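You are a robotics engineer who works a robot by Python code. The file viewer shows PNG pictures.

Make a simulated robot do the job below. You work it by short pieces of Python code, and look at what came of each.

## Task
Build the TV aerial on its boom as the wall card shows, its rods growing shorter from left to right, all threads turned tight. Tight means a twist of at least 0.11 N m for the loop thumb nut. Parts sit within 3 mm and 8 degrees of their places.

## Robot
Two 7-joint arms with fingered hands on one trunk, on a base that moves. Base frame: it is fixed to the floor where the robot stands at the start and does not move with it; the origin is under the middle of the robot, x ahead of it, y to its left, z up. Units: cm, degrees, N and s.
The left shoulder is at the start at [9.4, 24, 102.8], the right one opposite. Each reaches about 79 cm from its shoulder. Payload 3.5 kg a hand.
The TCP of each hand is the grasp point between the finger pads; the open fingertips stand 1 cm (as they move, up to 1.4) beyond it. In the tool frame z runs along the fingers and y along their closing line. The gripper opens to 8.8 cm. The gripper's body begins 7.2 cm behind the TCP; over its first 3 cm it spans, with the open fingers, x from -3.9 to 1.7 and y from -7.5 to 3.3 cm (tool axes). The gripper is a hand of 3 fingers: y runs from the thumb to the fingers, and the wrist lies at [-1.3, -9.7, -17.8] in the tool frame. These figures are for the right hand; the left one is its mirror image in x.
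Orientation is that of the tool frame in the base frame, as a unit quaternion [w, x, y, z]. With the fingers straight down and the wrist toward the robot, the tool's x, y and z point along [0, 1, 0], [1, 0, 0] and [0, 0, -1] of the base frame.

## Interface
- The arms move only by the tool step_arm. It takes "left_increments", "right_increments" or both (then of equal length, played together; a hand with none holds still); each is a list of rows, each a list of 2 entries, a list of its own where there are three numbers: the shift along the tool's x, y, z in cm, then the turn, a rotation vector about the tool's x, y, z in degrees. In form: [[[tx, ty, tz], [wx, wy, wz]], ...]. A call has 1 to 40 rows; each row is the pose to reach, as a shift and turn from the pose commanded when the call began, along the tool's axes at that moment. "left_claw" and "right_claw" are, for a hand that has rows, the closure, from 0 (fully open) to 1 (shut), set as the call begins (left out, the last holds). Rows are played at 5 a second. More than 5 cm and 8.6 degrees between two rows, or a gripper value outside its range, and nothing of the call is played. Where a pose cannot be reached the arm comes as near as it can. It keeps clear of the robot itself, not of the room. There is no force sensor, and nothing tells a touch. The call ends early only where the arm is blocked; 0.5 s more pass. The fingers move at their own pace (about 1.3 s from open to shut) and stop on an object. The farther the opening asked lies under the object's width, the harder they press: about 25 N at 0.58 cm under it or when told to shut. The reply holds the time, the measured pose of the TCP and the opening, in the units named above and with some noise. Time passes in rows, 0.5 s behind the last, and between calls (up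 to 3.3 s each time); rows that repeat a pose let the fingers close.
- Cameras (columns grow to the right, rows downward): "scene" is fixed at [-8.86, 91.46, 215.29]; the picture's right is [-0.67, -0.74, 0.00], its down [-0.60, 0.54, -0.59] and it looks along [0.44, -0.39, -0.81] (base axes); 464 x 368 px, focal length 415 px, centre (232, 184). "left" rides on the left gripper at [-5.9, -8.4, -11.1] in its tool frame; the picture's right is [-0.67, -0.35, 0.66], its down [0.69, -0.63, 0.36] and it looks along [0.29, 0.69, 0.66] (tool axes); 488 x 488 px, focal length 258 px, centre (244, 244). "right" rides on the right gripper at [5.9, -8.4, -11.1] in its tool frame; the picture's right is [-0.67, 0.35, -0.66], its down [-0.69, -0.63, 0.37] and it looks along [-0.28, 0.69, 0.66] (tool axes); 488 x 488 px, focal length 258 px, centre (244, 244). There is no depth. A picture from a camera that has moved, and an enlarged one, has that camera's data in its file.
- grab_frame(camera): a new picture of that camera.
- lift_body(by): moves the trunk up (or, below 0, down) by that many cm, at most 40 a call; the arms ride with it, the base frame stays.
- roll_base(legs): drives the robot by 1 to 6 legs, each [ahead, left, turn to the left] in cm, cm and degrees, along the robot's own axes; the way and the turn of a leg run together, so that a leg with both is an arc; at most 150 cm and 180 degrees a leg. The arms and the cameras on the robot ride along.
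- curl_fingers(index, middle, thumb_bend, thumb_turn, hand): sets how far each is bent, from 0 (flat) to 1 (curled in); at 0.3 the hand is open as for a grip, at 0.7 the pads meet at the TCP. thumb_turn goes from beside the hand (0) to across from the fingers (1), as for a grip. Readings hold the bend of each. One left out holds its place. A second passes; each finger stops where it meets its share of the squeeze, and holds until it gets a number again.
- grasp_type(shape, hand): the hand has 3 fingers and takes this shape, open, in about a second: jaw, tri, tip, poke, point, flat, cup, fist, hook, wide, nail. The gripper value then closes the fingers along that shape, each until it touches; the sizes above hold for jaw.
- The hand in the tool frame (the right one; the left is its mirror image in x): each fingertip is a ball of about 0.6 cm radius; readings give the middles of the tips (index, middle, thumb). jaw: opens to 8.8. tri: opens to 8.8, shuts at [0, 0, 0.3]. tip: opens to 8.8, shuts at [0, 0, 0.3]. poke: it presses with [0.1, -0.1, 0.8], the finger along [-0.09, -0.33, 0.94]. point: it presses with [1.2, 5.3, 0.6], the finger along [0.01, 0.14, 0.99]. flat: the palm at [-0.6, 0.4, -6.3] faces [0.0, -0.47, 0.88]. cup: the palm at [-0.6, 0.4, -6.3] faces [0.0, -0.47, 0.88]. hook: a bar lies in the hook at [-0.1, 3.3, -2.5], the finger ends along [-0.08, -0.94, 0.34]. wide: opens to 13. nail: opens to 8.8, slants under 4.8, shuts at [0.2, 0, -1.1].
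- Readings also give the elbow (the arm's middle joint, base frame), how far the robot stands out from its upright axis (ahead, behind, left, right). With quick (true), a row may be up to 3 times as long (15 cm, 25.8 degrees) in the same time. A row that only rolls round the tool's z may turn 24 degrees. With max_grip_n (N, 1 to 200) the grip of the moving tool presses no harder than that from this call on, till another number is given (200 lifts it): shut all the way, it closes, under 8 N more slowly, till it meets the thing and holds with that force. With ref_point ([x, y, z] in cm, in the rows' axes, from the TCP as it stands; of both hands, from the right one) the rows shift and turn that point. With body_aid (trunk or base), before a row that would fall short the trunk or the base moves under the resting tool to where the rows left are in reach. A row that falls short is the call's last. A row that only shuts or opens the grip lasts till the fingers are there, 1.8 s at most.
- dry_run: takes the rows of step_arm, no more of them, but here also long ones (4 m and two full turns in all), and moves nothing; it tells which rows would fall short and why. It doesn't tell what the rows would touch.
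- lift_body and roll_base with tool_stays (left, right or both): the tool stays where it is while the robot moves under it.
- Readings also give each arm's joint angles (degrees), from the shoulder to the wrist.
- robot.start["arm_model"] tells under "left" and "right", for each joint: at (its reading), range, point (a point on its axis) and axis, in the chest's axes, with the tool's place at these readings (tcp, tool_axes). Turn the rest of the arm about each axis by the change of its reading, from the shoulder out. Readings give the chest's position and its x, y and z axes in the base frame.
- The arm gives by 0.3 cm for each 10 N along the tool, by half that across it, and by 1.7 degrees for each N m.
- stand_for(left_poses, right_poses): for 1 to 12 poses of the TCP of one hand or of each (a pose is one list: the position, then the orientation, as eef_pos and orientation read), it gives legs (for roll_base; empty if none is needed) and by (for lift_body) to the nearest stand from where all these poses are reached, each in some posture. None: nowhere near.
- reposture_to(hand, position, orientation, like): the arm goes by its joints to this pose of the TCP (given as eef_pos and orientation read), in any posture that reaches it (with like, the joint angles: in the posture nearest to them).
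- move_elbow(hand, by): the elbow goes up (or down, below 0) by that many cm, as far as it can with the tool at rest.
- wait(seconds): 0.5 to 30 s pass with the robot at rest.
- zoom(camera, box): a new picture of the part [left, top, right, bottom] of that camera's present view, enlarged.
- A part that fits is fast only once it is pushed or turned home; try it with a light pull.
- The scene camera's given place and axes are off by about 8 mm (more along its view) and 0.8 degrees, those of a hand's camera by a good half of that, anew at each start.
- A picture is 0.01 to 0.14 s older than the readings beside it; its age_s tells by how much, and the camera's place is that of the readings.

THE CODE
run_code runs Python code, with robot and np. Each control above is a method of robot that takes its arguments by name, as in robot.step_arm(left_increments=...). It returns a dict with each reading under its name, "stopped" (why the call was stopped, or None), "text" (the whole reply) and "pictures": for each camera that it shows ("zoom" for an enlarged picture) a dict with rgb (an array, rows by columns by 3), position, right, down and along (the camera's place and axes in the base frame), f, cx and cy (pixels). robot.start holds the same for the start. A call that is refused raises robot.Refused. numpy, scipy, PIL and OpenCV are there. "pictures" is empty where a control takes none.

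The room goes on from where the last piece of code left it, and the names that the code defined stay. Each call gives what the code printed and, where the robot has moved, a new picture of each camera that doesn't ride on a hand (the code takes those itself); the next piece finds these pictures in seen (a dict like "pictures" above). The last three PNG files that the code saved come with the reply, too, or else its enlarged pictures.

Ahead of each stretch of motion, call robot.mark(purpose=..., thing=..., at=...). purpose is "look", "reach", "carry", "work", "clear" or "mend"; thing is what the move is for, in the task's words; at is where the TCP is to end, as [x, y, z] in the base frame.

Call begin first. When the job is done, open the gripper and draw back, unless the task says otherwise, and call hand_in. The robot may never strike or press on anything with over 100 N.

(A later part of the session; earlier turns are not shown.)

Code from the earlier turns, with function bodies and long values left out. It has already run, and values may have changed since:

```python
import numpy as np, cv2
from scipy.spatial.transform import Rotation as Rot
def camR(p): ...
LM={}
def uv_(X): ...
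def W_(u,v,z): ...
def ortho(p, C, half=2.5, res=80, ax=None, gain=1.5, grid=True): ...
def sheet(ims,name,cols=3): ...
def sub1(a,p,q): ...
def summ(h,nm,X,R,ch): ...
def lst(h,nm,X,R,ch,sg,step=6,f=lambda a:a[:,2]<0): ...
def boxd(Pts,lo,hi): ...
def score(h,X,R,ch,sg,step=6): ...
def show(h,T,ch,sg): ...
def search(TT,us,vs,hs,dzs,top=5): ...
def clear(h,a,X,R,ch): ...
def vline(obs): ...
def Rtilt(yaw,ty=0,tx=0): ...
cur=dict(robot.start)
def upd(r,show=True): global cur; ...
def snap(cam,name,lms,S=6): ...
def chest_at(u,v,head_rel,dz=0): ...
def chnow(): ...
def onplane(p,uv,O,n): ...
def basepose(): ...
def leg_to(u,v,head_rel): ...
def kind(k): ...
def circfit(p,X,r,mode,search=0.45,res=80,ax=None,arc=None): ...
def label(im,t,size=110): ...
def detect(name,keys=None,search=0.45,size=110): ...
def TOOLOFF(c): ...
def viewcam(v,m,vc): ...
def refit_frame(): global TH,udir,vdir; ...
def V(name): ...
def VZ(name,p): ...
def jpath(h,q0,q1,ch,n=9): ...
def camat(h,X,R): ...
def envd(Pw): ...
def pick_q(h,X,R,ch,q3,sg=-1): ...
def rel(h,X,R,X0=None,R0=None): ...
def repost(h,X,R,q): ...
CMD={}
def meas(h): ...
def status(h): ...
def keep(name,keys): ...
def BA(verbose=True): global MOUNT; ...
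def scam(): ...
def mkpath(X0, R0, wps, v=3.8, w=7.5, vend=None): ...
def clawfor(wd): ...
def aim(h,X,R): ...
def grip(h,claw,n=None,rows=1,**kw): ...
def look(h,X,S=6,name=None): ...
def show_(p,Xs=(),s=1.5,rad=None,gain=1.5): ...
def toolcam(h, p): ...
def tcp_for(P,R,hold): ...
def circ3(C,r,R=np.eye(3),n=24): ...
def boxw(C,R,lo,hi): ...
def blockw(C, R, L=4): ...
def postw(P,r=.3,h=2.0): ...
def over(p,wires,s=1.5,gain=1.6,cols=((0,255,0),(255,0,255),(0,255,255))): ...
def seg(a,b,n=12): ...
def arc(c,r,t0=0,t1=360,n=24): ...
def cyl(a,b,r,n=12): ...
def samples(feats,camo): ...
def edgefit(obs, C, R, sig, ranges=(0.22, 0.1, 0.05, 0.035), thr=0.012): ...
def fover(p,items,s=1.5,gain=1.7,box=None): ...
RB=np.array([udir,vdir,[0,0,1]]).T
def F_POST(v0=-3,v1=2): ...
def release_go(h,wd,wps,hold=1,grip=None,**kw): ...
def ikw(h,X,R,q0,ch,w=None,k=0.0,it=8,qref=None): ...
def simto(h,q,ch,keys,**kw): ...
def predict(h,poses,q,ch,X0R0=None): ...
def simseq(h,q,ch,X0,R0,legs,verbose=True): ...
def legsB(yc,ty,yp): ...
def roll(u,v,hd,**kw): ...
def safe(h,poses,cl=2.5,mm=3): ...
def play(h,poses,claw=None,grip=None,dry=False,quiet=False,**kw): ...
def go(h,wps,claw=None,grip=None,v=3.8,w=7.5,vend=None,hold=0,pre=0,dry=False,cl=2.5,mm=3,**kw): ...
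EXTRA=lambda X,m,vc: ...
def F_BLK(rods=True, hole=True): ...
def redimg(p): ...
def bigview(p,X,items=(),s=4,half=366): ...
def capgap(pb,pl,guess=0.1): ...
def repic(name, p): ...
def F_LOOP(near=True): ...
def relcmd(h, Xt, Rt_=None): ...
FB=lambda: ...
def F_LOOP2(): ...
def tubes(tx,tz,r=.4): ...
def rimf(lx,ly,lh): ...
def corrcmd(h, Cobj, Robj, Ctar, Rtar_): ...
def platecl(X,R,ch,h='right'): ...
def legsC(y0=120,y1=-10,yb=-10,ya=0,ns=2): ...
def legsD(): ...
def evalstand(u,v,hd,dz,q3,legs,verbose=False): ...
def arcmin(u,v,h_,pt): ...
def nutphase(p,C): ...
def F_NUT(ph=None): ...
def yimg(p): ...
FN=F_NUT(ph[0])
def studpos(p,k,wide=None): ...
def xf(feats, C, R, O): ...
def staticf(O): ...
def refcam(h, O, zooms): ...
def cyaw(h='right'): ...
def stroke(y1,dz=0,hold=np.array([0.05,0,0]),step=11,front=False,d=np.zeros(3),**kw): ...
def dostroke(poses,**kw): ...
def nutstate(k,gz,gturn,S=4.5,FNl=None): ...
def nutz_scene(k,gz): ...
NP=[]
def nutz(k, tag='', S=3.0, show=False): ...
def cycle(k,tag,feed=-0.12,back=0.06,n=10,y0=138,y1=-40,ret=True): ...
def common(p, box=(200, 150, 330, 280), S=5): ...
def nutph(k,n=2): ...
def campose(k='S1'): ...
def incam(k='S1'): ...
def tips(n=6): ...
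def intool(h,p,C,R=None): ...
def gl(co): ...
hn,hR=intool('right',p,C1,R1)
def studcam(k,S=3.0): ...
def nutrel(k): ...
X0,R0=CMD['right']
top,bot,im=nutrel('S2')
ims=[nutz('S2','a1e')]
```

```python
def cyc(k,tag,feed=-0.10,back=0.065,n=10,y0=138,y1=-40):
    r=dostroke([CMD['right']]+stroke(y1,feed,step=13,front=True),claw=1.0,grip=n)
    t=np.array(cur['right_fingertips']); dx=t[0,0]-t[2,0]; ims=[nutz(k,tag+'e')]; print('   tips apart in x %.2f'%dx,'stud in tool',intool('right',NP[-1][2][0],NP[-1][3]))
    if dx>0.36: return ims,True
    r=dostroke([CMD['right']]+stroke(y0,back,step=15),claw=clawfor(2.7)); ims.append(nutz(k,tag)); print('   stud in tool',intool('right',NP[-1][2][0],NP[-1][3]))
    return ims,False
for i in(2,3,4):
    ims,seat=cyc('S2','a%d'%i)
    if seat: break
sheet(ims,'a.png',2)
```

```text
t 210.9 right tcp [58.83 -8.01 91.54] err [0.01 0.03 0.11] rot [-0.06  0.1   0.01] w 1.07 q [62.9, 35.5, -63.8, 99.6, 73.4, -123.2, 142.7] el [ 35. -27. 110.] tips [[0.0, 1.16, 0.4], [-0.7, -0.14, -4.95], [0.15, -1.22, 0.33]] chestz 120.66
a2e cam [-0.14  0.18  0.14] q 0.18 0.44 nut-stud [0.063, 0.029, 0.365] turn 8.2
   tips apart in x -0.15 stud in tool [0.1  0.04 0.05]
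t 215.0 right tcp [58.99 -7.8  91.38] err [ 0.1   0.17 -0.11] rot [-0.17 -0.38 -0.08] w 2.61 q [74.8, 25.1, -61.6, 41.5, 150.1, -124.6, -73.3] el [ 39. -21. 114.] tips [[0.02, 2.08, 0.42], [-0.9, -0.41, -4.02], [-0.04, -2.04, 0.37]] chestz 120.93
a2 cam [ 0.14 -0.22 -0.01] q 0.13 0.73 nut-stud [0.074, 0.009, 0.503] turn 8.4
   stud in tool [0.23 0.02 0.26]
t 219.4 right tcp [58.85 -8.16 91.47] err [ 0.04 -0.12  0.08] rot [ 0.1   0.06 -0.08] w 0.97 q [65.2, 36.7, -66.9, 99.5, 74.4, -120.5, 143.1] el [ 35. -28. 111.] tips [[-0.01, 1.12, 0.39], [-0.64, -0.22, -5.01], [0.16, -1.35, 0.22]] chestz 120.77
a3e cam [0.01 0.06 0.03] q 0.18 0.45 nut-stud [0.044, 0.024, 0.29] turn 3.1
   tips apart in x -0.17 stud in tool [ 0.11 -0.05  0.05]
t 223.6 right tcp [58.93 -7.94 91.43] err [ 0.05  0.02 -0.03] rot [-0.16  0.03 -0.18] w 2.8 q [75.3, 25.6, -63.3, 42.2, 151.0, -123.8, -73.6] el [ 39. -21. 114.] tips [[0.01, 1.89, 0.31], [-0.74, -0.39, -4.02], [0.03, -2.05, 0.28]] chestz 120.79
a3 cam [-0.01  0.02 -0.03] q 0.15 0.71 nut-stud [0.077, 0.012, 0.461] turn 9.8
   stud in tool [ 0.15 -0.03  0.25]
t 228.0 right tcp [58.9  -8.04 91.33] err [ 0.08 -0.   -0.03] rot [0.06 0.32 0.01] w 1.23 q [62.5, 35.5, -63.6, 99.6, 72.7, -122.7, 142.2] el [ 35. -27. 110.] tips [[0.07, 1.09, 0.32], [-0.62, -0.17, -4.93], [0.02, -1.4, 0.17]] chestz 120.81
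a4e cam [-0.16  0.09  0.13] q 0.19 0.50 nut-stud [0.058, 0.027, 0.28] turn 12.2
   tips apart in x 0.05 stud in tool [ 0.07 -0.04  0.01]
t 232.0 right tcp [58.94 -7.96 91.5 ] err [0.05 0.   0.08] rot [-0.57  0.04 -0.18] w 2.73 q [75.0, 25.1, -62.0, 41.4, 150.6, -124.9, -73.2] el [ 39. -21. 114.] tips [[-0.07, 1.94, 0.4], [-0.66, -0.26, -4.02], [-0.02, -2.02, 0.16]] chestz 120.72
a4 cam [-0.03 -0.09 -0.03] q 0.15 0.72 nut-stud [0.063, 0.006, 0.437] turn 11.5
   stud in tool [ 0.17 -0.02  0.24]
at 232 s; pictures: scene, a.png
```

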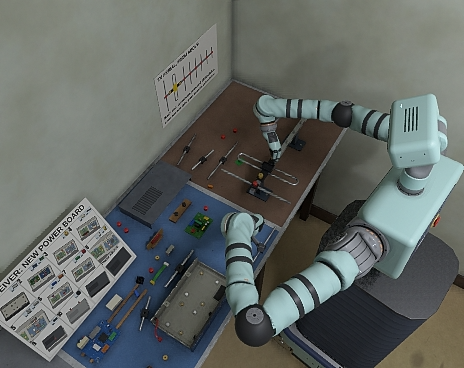

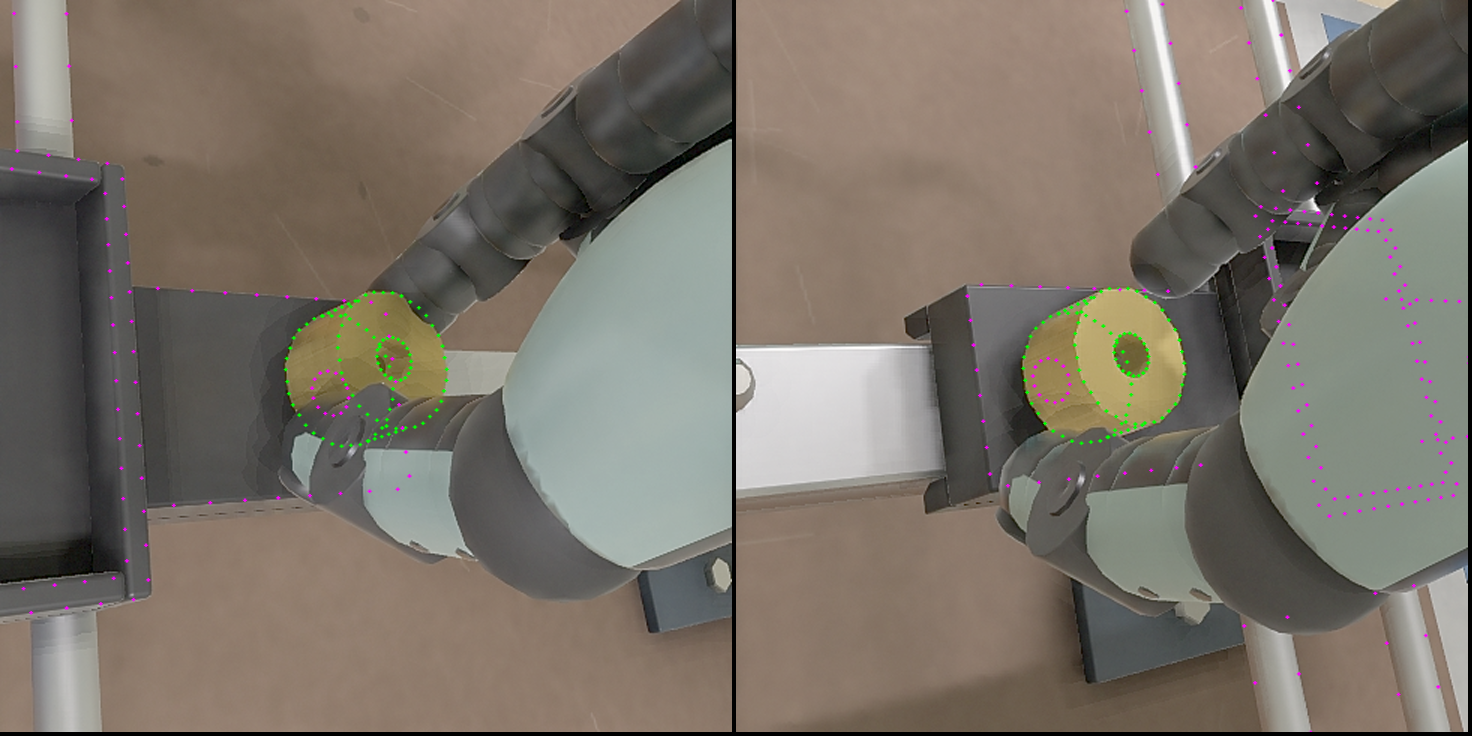

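```python
for i in(5,6,7):
    ims,seat=cyc('S2','a%d'%i,feed=-0.09,back=0.06)
    if seat: break
sheet(ims,'a.png',2)
```

```text
t 236.6 right tcp [58.89 -8.03 91.39] err [0.07 0.01 0.06] rot [0.03 0.16 0.01] w 1.0 q [65.9, 36.8, -67.8, 99.6, 74.8, -120.3, 144.0] el [ 36. -27. 111.] tips [[0.05, 1.31, 0.4], [-0.67, -0.25, -4.91], [-0.05, -1.19, 0.17]] chestz 120.64
a5e cam [-0.07  0.1  -0.02] q 0.18 0.46 nut-stud [0.037, 0.019, 0.222] turn 3.4
   tips apart in x 0.10 stud in tool [ 0.05  0.02 -0.02]
t 240.7 right tcp [59.   -7.99 91.36] err [ 0.12 -0.03 -0.03] rot [ 0.03 -0.25  0.08] w 2.79 q [75.3, 25.6, -63.6, 42.1, 150.7, -123.1, -74.3] el [ 39. -21. 114.] tips [[-0.01, 1.96, 0.31], [-0.71, -0.29, -3.9], [-0.01, -2.02, 0.33]] chestz 120.91
a5 cam [-0.    0.03  0.02] q 0.14 0.69 nut-stud [0.079, 0.013, 0.388] turn -13.3
   stud in tool [0.22 0.01 0.18]
t 245.2 right tcp [58.86 -8.02 91.4 ] err [0.04 0.02 0.1 ] rot [ 0.16 -0.03  0.01] w 1.13 q [62.8, 35.2, -63.9, 99.0, 73.2, -122.8, 142.2] el [ 35. -27. 110.] tips [[0.02, 1.27, 0.24], [-0.78, -0.21, -4.88], [-0.04, -1.21, 0.17]] chestz 120.91
a6e cam [-0.04  0.12  0.13] q 0.19 0.42 nut-stud [0.028, 0.017, 0.187] turn -11.7
   tips apart in x 0.06 stud in tool [ 0.05  0.04 -0.04]
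t 249.3 right tcp [58.99 -7.9  91.47] err [0.1  0.06 0.11] rot [-0.03 -0.16 -0.18] w 2.73 q [74.8, 25.3, -62.0, 42.1, 149.8, -124.2, -73.4] el [ 39. -21. 114.] tips [[0.0, 1.93, 0.36], [-0.67, -0.33, -4.02], [0.07, -1.95, 0.2]] chestz 120.96
a6 cam [ 0.12 -0.09  0.03] q 0.15 0.76 nut-stud [0.069, 0.005, 0.358] turn 10.4
   stud in tool [ 0.23 -0.02  0.1 ]
t 253.9 right tcp [58.77 -8.11 91.3 ] err [-0.04 -0.07  0.03] rot [ 0.03  0.16 -0.08] w 1.38 q [62.4, 35.3, -63.6, 99.2, 72.7, -122.7, 142.1] el [ 35. -27. 109.] tips [[-0.02, 1.22, 0.27], [-0.73, -0.22, -4.9], [0.11, -1.18, 0.19]] chestz 120.87
a7e cam [-0.05  0.11 -0.01] q 0.18 0.48 nut-stud [0.057, 0.026, 0.166] turn -16.9
   tips apart in x -0.13 stud in tool [ 0.1   0.   -0.12]
t 257.9 right tcp [58.96 -7.88 91.38] err [0.08 0.09 0.05] rot [-0.16  0.03 -0.08] w 2.72 q [74.9, 24.9, -62.3, 41.3, 150.1, -124.4, -73.6] el [ 39. -21. 114.] tips [[0.02, 1.9, 0.37], [-0.7, -0.33, -3.98], [0.01, -1.98, 0.2]] chestz 120.89
a7 cam [-0.03 -0.03 -0.05] q 0.15 0.70 nut-stud [0.079, 0.012, 0.317] turn 1.8
   stud in tool [0.21 0.01 0.1 ]
at 258 s; pictures: scene, a.png
```

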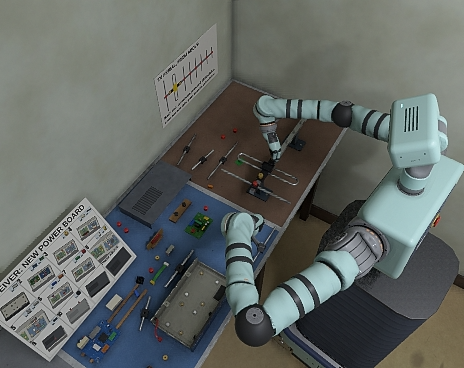

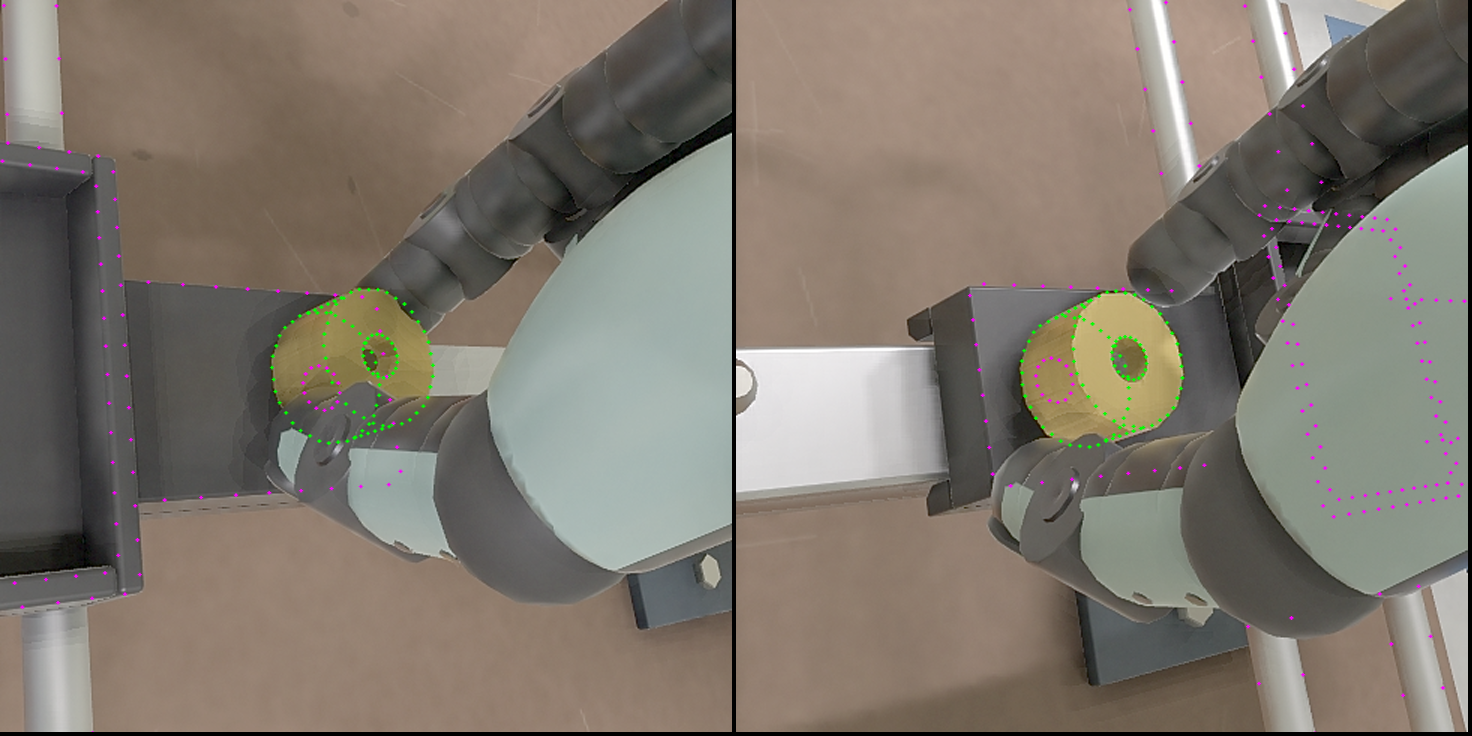

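```python
for i in(8,9):
    ims,seat=cyc('S2','a%d'%i,feed=-0.07,back=0.06)
    if seat: break
print(seat); sheet(ims,'a.png',2)
```

```text
t 262.0 right tcp [58.88 -8.01 91.18] err [ 0.06  0.03 -0.08] rot [-0.29  0.22 -0.24] w 1.31 q [62.5, 35.4, -64.0, 99.3, 72.3, -122.3, 141.9] el [ 35. -27. 110.] tips [[0.02, 1.2, 0.27], [-0.74, -0.18, -4.98], [0.09, -1.24, 0.15]] chestz 120.86
a8e cam [-0.13 -0.02  0.11] q 0.20 0.47 nut-stud [0.054, 0.027, 0.12] turn 10.7
   tips apart in x -0.07 stud in tool [ 0.09 -0.04 -0.11]
t 266.3 right tcp [58.92 -8.05 91.37] err [ 0.04 -0.09  0.05] rot [-0.12  0.19 -0.18] w 2.81 q [75.0, 25.1, -62.3, 41.8, 150.2, -124.5, -73.1] el [ 39. -21. 114.] tips [[0.02, 1.96, 0.31], [-0.83, -0.25, -4.0], [0.02, -2.0, 0.28]] chestz 120.84
a8 cam [ 0.08 -0.04 -0.05] q 0.16 0.78 nut-stud [0.029, -0.001, 0.283] turn -17.8
   stud in tool [ 0.16 -0.13  0.03]
t 270.7 right tcp [58.85 -8.27 91.22] err [ 0.03 -0.23 -0.03] rot [ 0.16  0.38 -0.24] w 0.9 q [63.3, 36.2, -64.8, 99.7, 73.0, -121.5, 142.3] el [ 35. -28. 110.] tips [[-0.04, 1.09, 0.4], [-0.83, -0.14, -4.89], [-0.3, -1.1, 0.24]] chestz 120.8
a9e cam [-0.13  0.06  0.15] q 0.19 0.56 nut-stud [0.056, 0.026, 0.127] turn 7.5
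   tips apart in x 0.26 stud in tool [ 0.3  -0.06 -0.12]
t 274.8 right tcp [59.   -7.86 91.22] err [ 0.11  0.1  -0.09] rot [-0.13 -0.22 -0.18] w 2.58 q [74.8, 25.3, -62.3, 42.2, 149.8, -123.7, -73.7] el [ 39. -21. 114.] tips [[-0.08, 1.98, 0.44], [-0.67, -0.32, -3.93], [0.01, -1.97, 0.34]] chestz 120.92
a9 cam [-0.05 -0.02 -0.11] q 0.16 0.65 nut-stud [0.087, 0.018, 0.269] turn -12.5
   stud in tool [ 0.23 -0.02  0.05]
False
at 275 s; pictures: scene, a.png
```

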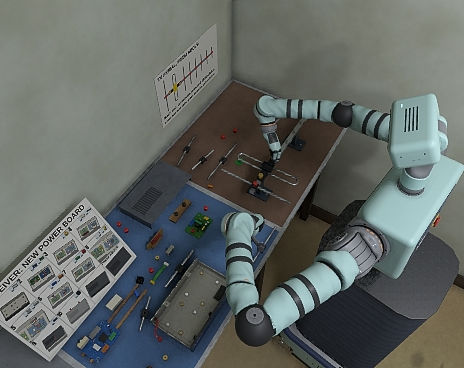

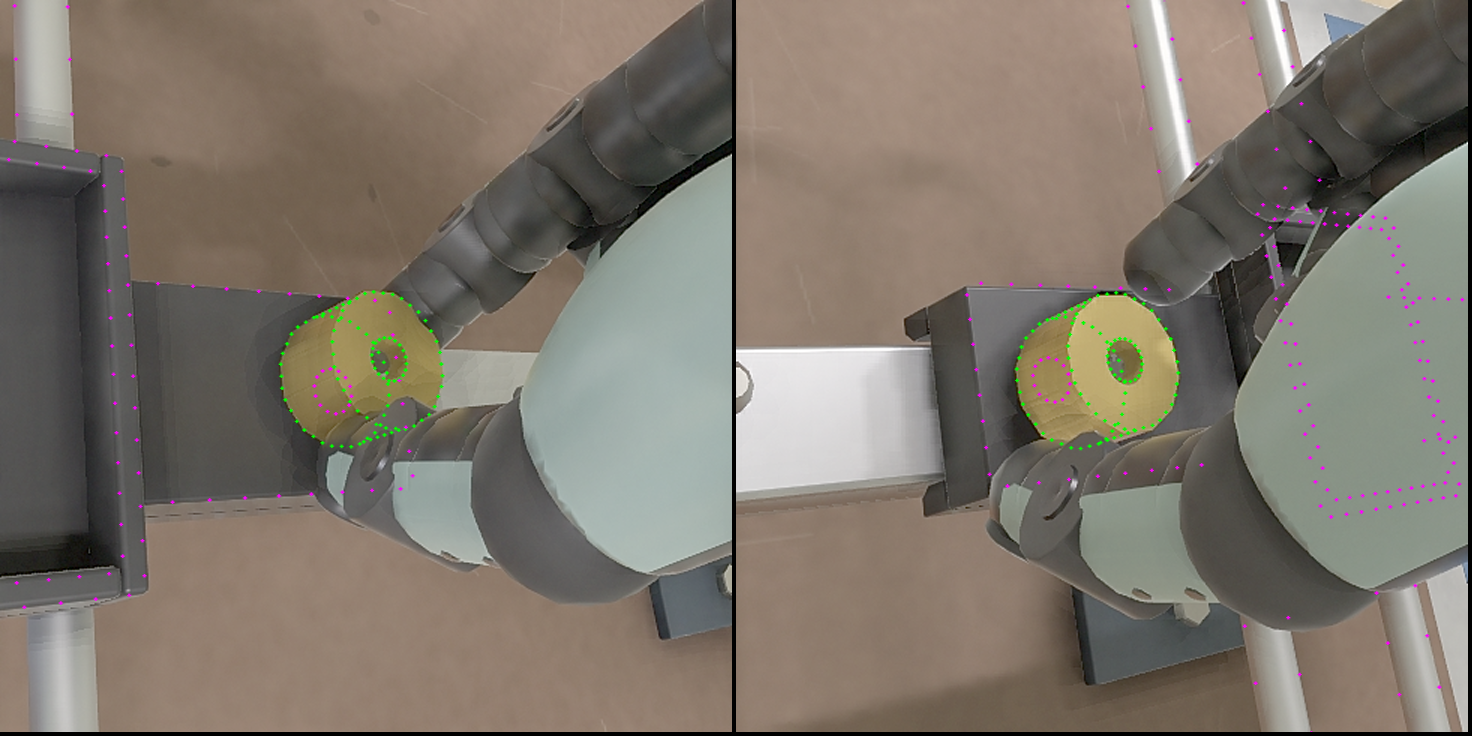

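```python
pa,ba=nutph('S2',1)
X0,R0=CMD['right']
r=play('right',[(X0+R0[:,0]*.1,R0)]*2,claw=1.0,grip=25)
r=upd(robot.curl_fingers(thumb_turn=0.98,hand='right'),False); status('right')
def nutin(k):
    Cs,Rs_,qs,ps_,F=studcam(k); c=intool('right',ps_[0],Cs); t=np.array(cur['right_fingertips']); print('   stud in tool',c,'index/thumb x',t[0,0],t[2,0]); return c,ps_[0]
c,pp=nutin('S2'); pb,bb=nutph('S2',1)
sheet([fover(pa,[],gain=1.5),fover(pb,[],gain=1.5),ortho(pa,ba[0],1.3,250,gain=1.5,grid=False),ortho(pb,bb[0],1.3,250,gain=1.5,grid=False)],'a.png',2)
```

```text
phase [10.8 11.4 12.2] q [np.float64(0.85), np.float64(0.85), np.float64(0.85)] top [-12.91   0.88   0.01]
t 276.4 right tcp [58.89 -7.98 91.3 ] err [ 0.07  0.06 -0.01] rot [ 0.22 -0.13 -0.08] w 0.86 q [74.6, 25.9, -62.3, 43.3, 149.6, -123.5, -73.2] el [ 39. -21. 114.] tips [[0.05, 1.02, 0.29], [-0.7, -0.29, -4.63], [-0.15, -1.2, 0.22]] chestz 120.85
t 277.4 right tcp [58.99 -7.81 91.31] err [ 0.18  0.23 -0.  ] rot [ 0.22 -0.13 -0.24] w 0.78 q [74.6, 25.8, -62.3, 43.3, 149.7, -123.5, -73.3] el [ 39. -21. 114.] tips [[0.11, 0.93, 0.27], [-0.68, -0.28, -4.75], [0.27, -1.32, 0.29]] chestz 120.85
   stud in tool [ 0.2  -0.33 -0.04] index/thumb x 0.11 0.27
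phase [ 7.3 10.3 12.5] q [np.float64(0.47), np.float64(0.47), np.float64(0.48)] top [14.86  0.87  0.01]
at 277 s; pictures: scene, a.png
```

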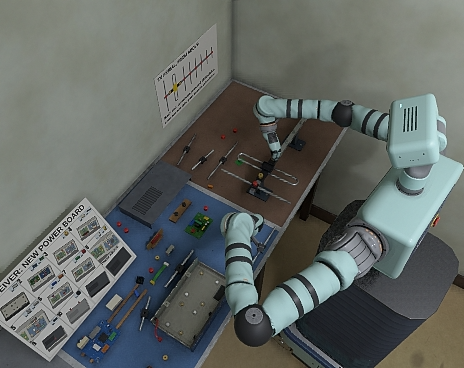

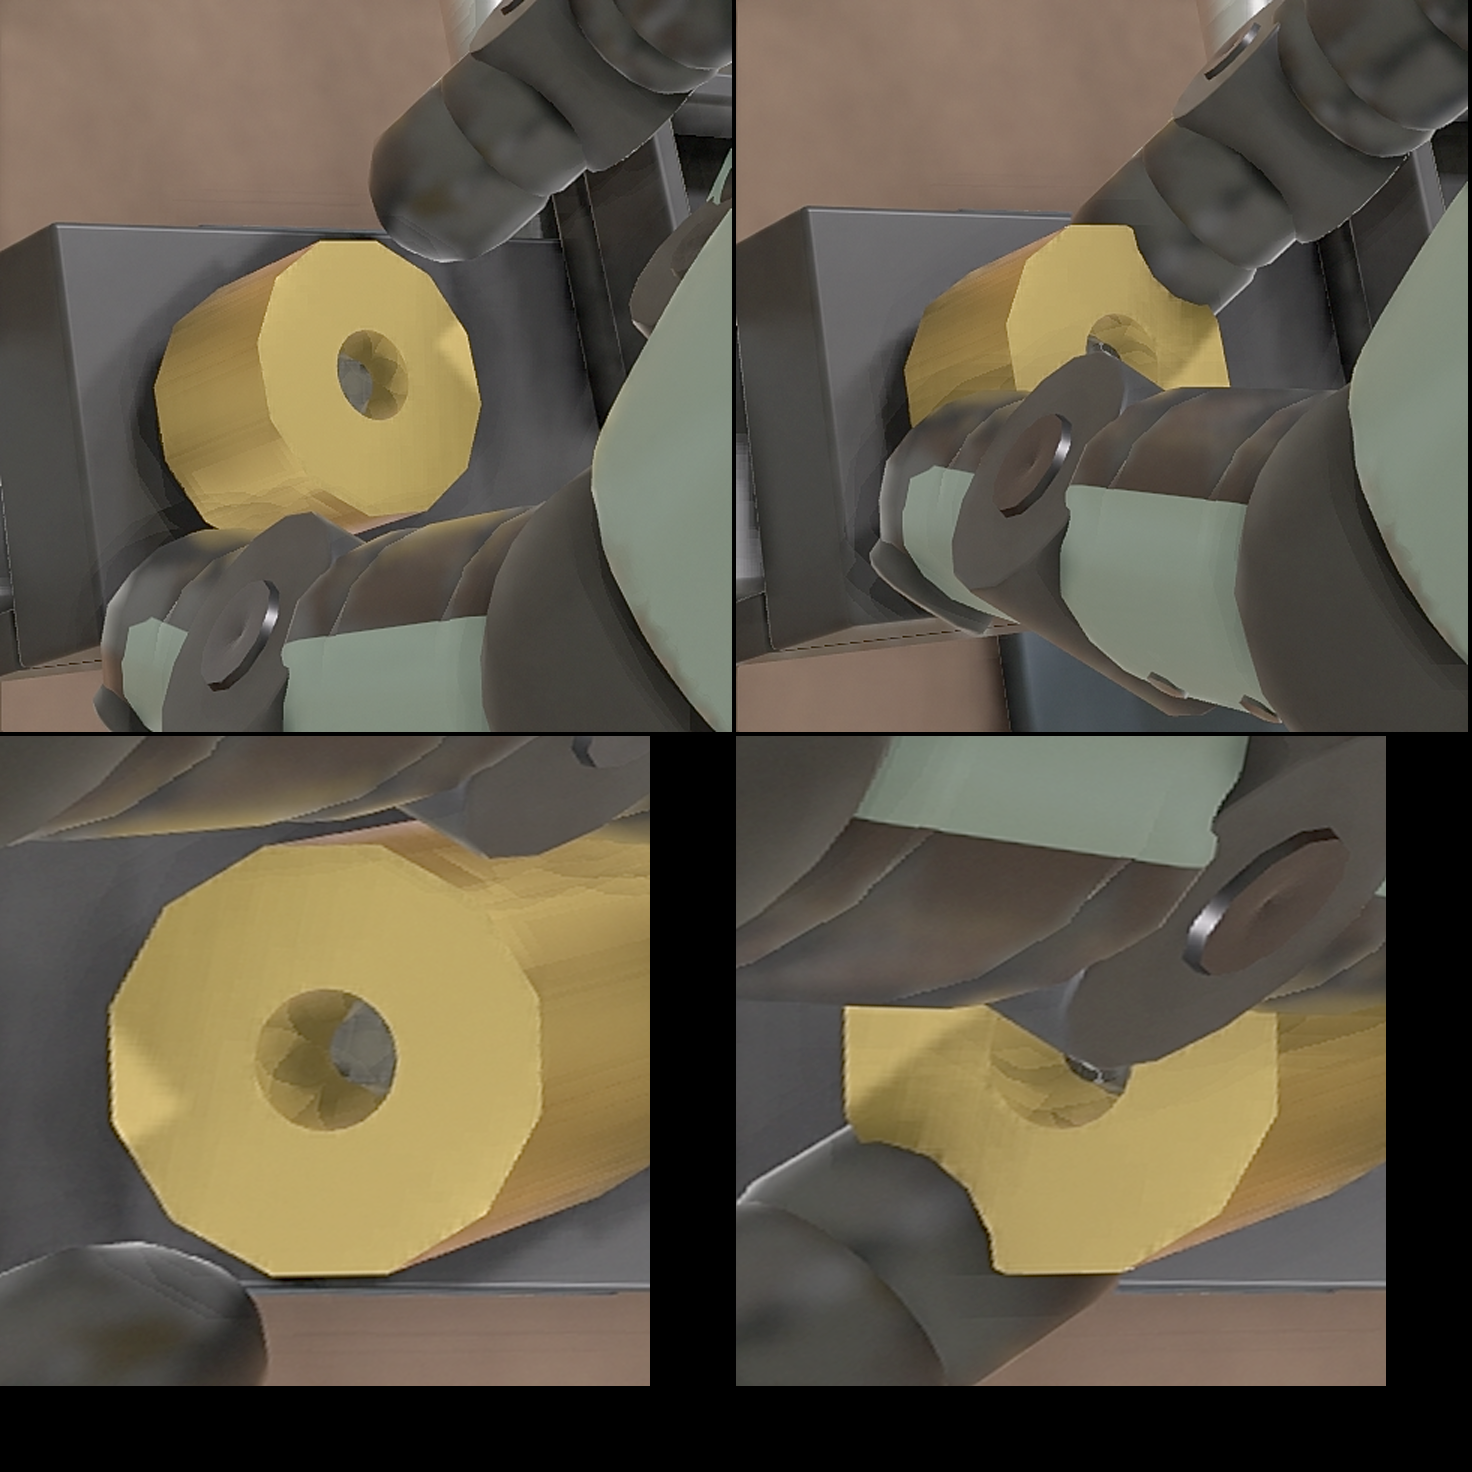

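```python
r=dostroke(stroke(108,0,step=8))
c,pp=nutin('S2'); pc,bc=nutph('S2',1)
sheet([fover(pb,[],gain=1.5),fover(pc,[],gain=1.5),ortho(pb,bb[0],1.3,250,gain=1.5,grid=False),ortho(pc,bc[0],1.3,250,gain=1.5,grid=False)],'a.png',2)
```

```text
t 278.9 right tcp [58.4  -7.66 91.36] err [-0.43  0.4   0.05] rot [-0.36  0.01 -0.58] w 0.34 q [67.1, 36.7, -58.6, 62.7, 138.3, -97.2, -56.1] el [ 36. -27. 112.] tips [[0.24, 0.37, 0.15], [-0.68, -0.28, -4.75], [1.24, 1.45, -0.99]] chestz 120.88
   stud in tool [-0.33 -0.54  0.16] index/thumb x 0.24 1.24
phase [ 5.5  6.3 12.4] q [np.float64(0.84), np.float64(0.85), np.float64(0.85)] top [10.65  0.88  0.01]
at 279 s; pictures: scene, a.png
```

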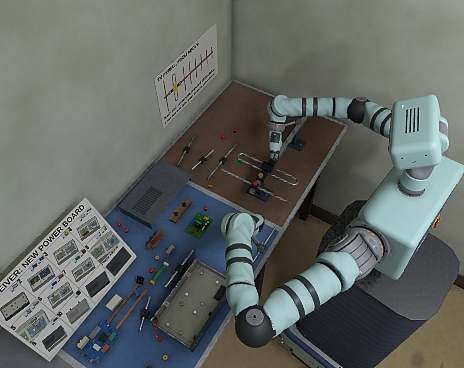

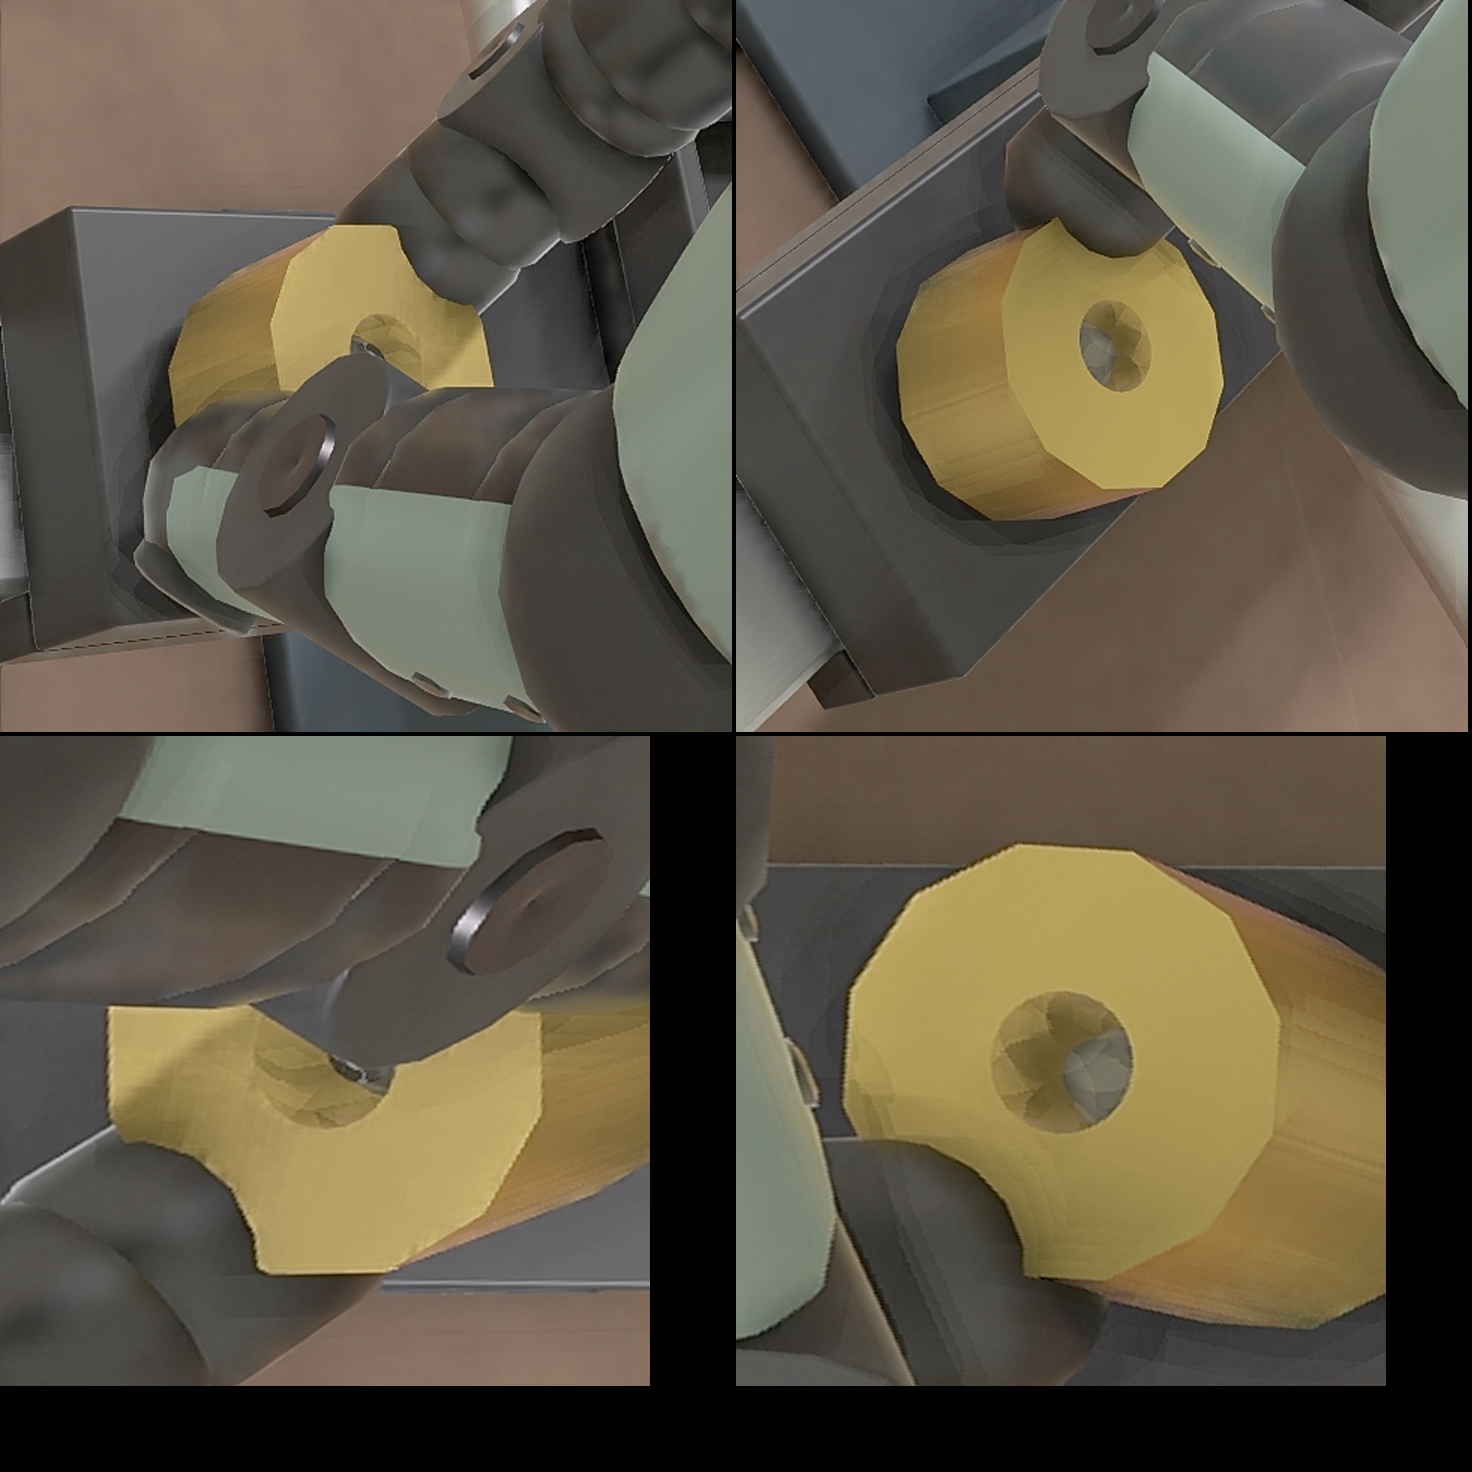

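```python
def studtool(k):
    Cs,Rs_,qs,ps_,F=studcam(k); p=look('right',LM[k]+[0,0,.1],5)
    t_=camR(p)@camR(ps_[0]).T; Cg=p['position']+t_@(Cs+[0,0,.2]-ps_[0]['position'])
    b=max([edgefit([(yimg(p),FN)],Cg,RB@Rot.from_euler('z',a,degrees=True).as_matrix(),[.15,.15,.15,.3,.3,8],ranges=(.2,.1,.05,.03,.02)) for a in(0,10,-10)],key=lambda o:o[3])
    print('   stud',intool('right',ps_[0],Cs),'nut',intool('right',p,b[0]),'phase',np.round(nutphase(p,b[0])[0],1)); return p
q0=studtool('S2'); X0,R0=CMD['right']
robot.mark(purpose='work',thing='light pull on the loop thumb nut on the right stud',at=[round(float(x),1) for x in X0+[0,0,.5]])
r=play('right',[(X0+[0,0,.25],R0),(X0+[0,0,.5],R0)])
q1=studtool('S2')
sheet([fover(q0,[],gain=1.5),fover(q1,[],gain=1.5)],'a.png',2)
```

```text
stud [-0.32 -0.56  0.13] nut [-0.27 -0.62 -0.24] phase 10.4
t 279.5 right tcp [58.58 -7.81 91.61] err [-0.26  0.25 -0.2 ] rot [-0.22 -0.07 -0.47] w 0.34 q [67.3, 37.0, -58.5, 63.0, 138.5, -97.5, -55.7] el [ 36. -27. 113.] tips [[0.32, 0.71, 0.29], [-0.68, -0.28, -4.75], [1.15, 1.48, -1.14]] chestz 120.69
   stud [-0.31 -0.34  0.44] nut [-0.24 -0.43  0.01] phase 10.5
at 279 s; pictures: scene, a.png
```

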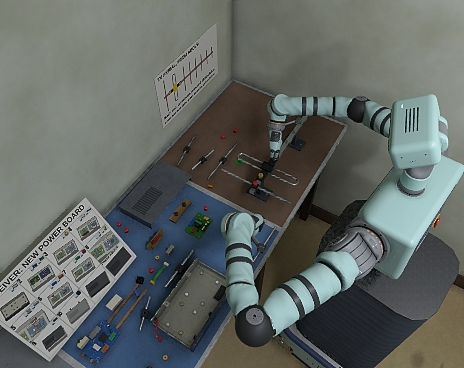

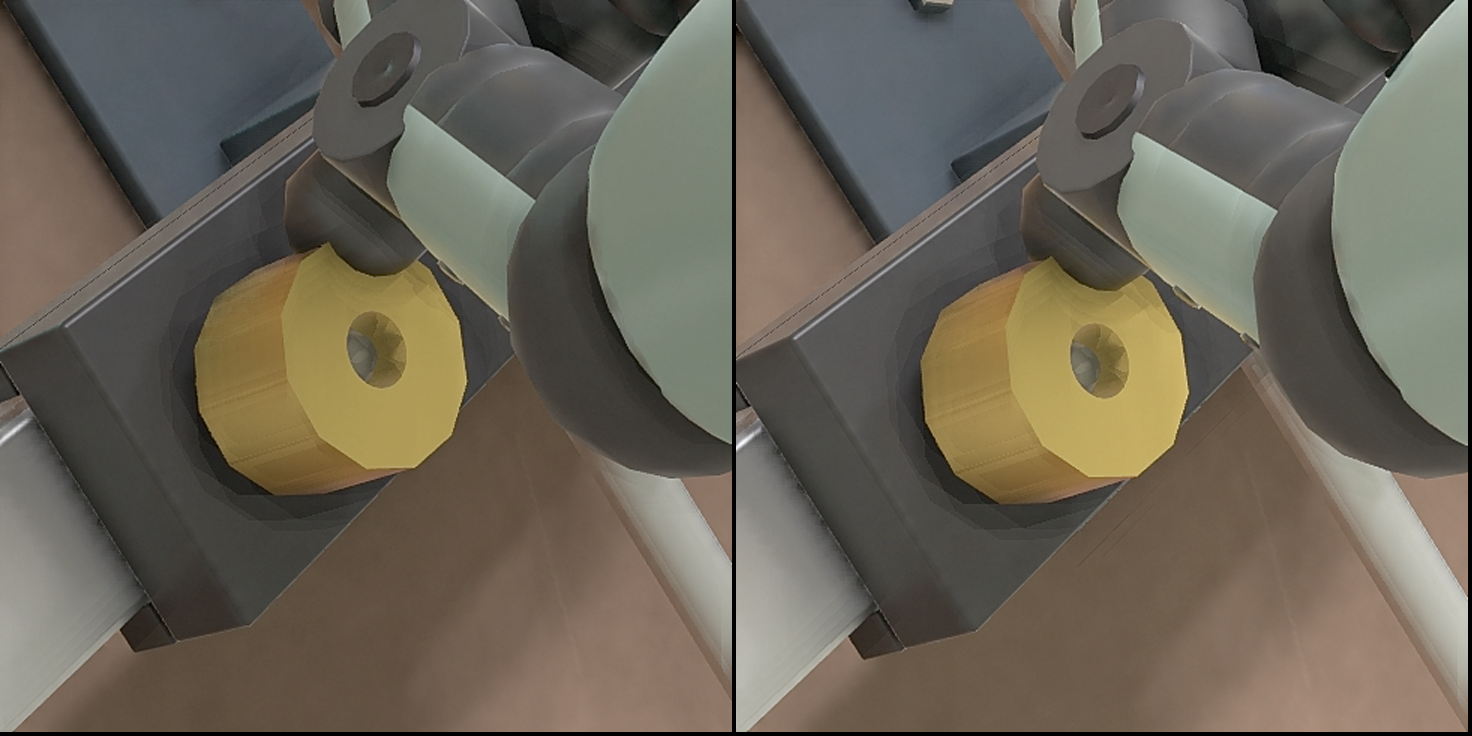

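```python
r=play('right',[(X0+[0,0,.7],R0),(X0+[0,0,.9],R0)])
q2=studtool('S2')
sheet([fover(q1,[],gain=1.5),fover(q2,[],gain=1.5)],'a.png',2)
```

```text
t 280.3 right tcp [58.62 -7.78 92.  ] err [-0.22  0.28 -0.21] rot [-0.36  0.01 -0.47] w 0.34 q [67.7, 37.2, -58.5, 63.3, 138.9, -97.8, -55.2] el [ 36. -27. 113.] tips [[0.3, 0.47, 0.2], [-0.68, -0.28, -4.75], [1.15, 1.48, -1.14]] chestz 120.69
   stud [-0.23 -0.35  0.84] nut [-0.18 -0.41  0.45] phase 10.7
at 280 s; pictures: scene, a.png
```

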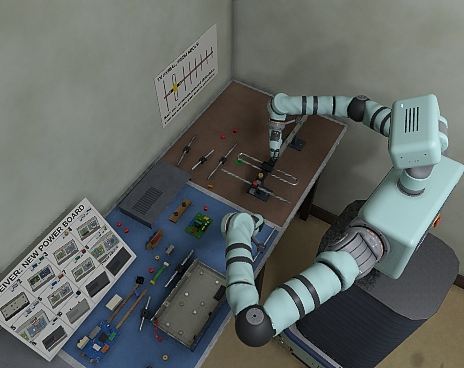

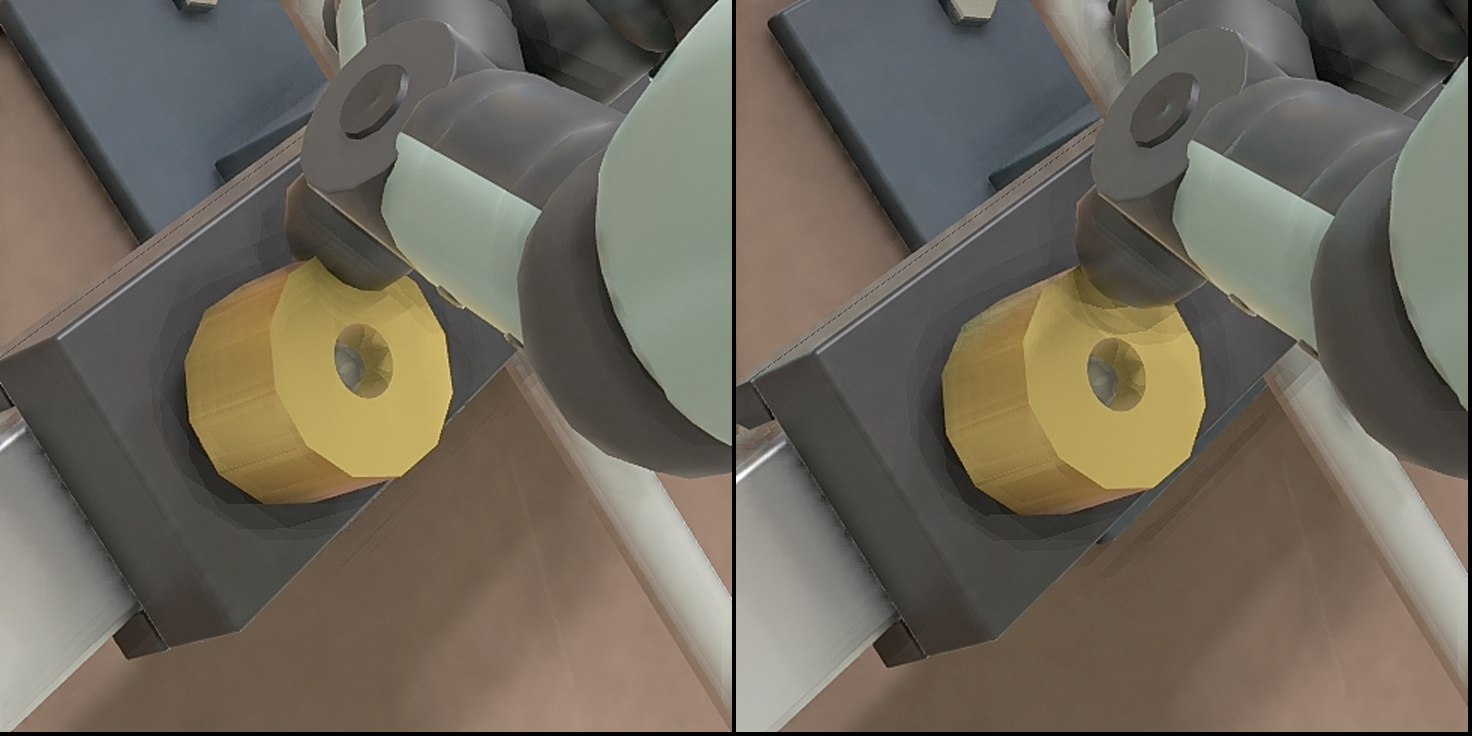

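```python
robot.mark(purpose='mend',thing='loop thumb nut on the right stud',at=[round(float(x),1) for x in X0])
r=play('right',[(X0+[0,0,1.6],R0),(X0+[0,0,2.2],R0)])
r=play('right',[(X0+[0,0,z],R0) for z in(2.3,2.3,2.2,1.8,1.2,.6,.2,0)],claw=clawfor(2.7),grip=10)
q3_=studtool('S2')
sheet([fover(q3_,[],gain=1.5)],'a.png',1)
```

```text
t 281.3 right tcp [58.89 -8.16 93.47] err [ 0.06 -0.1  -0.04] rot [-0.11 -0.03 -0.22] w 0.48 q [68.8, 38.4, -58.2, 64.6, 140.0, -98.8, -53.5] el [ 36. -28. 114.] tips [[0.33, -0.26, -0.14], [-0.68, -0.28, -4.75], [1.3, 1.3, -0.93]] chestz 120.79
t 283.2 right tcp [58.79 -8.16 91.37] err [-0.04 -0.1   0.06] rot [-0.22 -0.07 -0.36] w 2.84 q [67.1, 36.7, -58.1, 62.2, 138.0, -97.8, -56.1] el [ 36. -27. 112.] tips [[0.03, 1.9, 0.28], [-0.65, -0.34, -3.99], [0.01, -1.98, 0.23]] chestz 120.78
   stud [-0.13  0.14  0.01] nut [-0.05 -0.03 -0.29] phase 10.2
at 283 s; pictures: scene, a.png
```

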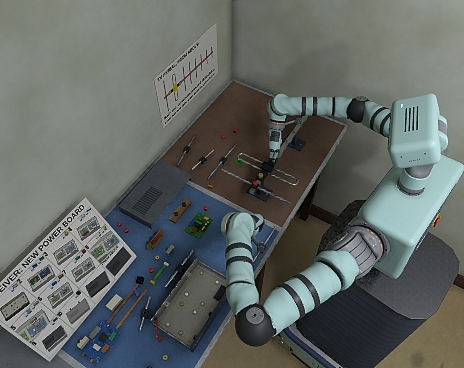

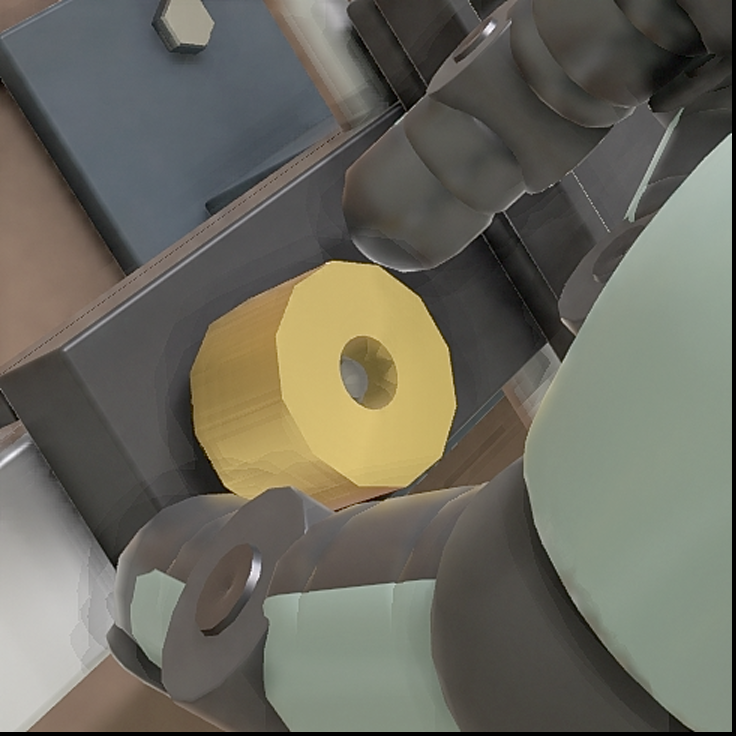

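```python
X0,R0=CMD['right']; X0=X0-R0[:,0]*0.15
robot.mark(purpose='work',thing='light pull on the loop thumb nut on the right stud',at=[round(float(x),1) for x in X0+[0,0,.6]])
r=play('right',[(X0,R0)]*2,claw=1.0,grip=12); g0=studtool('S2')
r=play('right',[(X0+[0,0,.3],R0)]); g1=studtool('S2')
r=play('right',[(X0+[0,0,.6],R0)]); g2=studtool('S2')
ims=[]
for g in(g0,g1,g2):
    im=np.clip(common(g,(205,255,250,300),14).astype(float)*1.6,0,255).astype(np.uint8); im[::70,:]=(0,255,255); im[:,::70]=(0,255,255); ims.append(im)
sheet(ims,'a.png',3)
```

```text
t 284.1 right tcp [59.01 -7.95 91.48] err [0.04 0.06 0.17] rot [-0.11 -0.03 -0.22] w 1.41 q [67.3, 36.4, -58.1, 61.8, 138.1, -97.9, -56.1] el [ 36. -27. 112.] tips [[0.0, 1.41, 0.35], [-0.65, -0.34, -3.99], [-0.04, -1.42, 0.33]] chestz 120.79
   stud [ 0.08 -0.08  0.04] nut [ 0.1  -0.08 -0.23] phase 9.9
t 284.8 right tcp [58.94 -8.05 91.54] err [-0.03 -0.03 -0.07] rot [-0.11 -0.03 -0.22] w 1.52 q [67.4, 36.6, -58.0, 62.1, 138.1, -97.9, -55.9] el [ 36. -28. 112.] tips [[0.11, 1.19, 0.23], [-0.73, -0.3, -4.52], [0.15, -1.22, 0.16]] chestz 120.86
   stud [0.12 0.02 0.  ] nut [ 0.14 -0.03 -0.15] phase 10.5
t 285.3 right tcp [59.02 -7.97 91.59] err [ 0.04  0.05 -0.32] rot [-0.14  0.07 -0.22] w 1.48 q [67.5, 36.6, -58.0, 62.1, 138.2, -98.0, -55.6] el [ 36. -27. 113.] tips [[0.11, 1.19, 0.23], [-0.7, -0.26, -4.94], [0.15, -1.22, 0.16]] chestz 120.85
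   stud [0.1  0.11 0.44] nut [0.14 0.05 0.08] phase 10.3
at 285 s; pictures: scene, a.png
```

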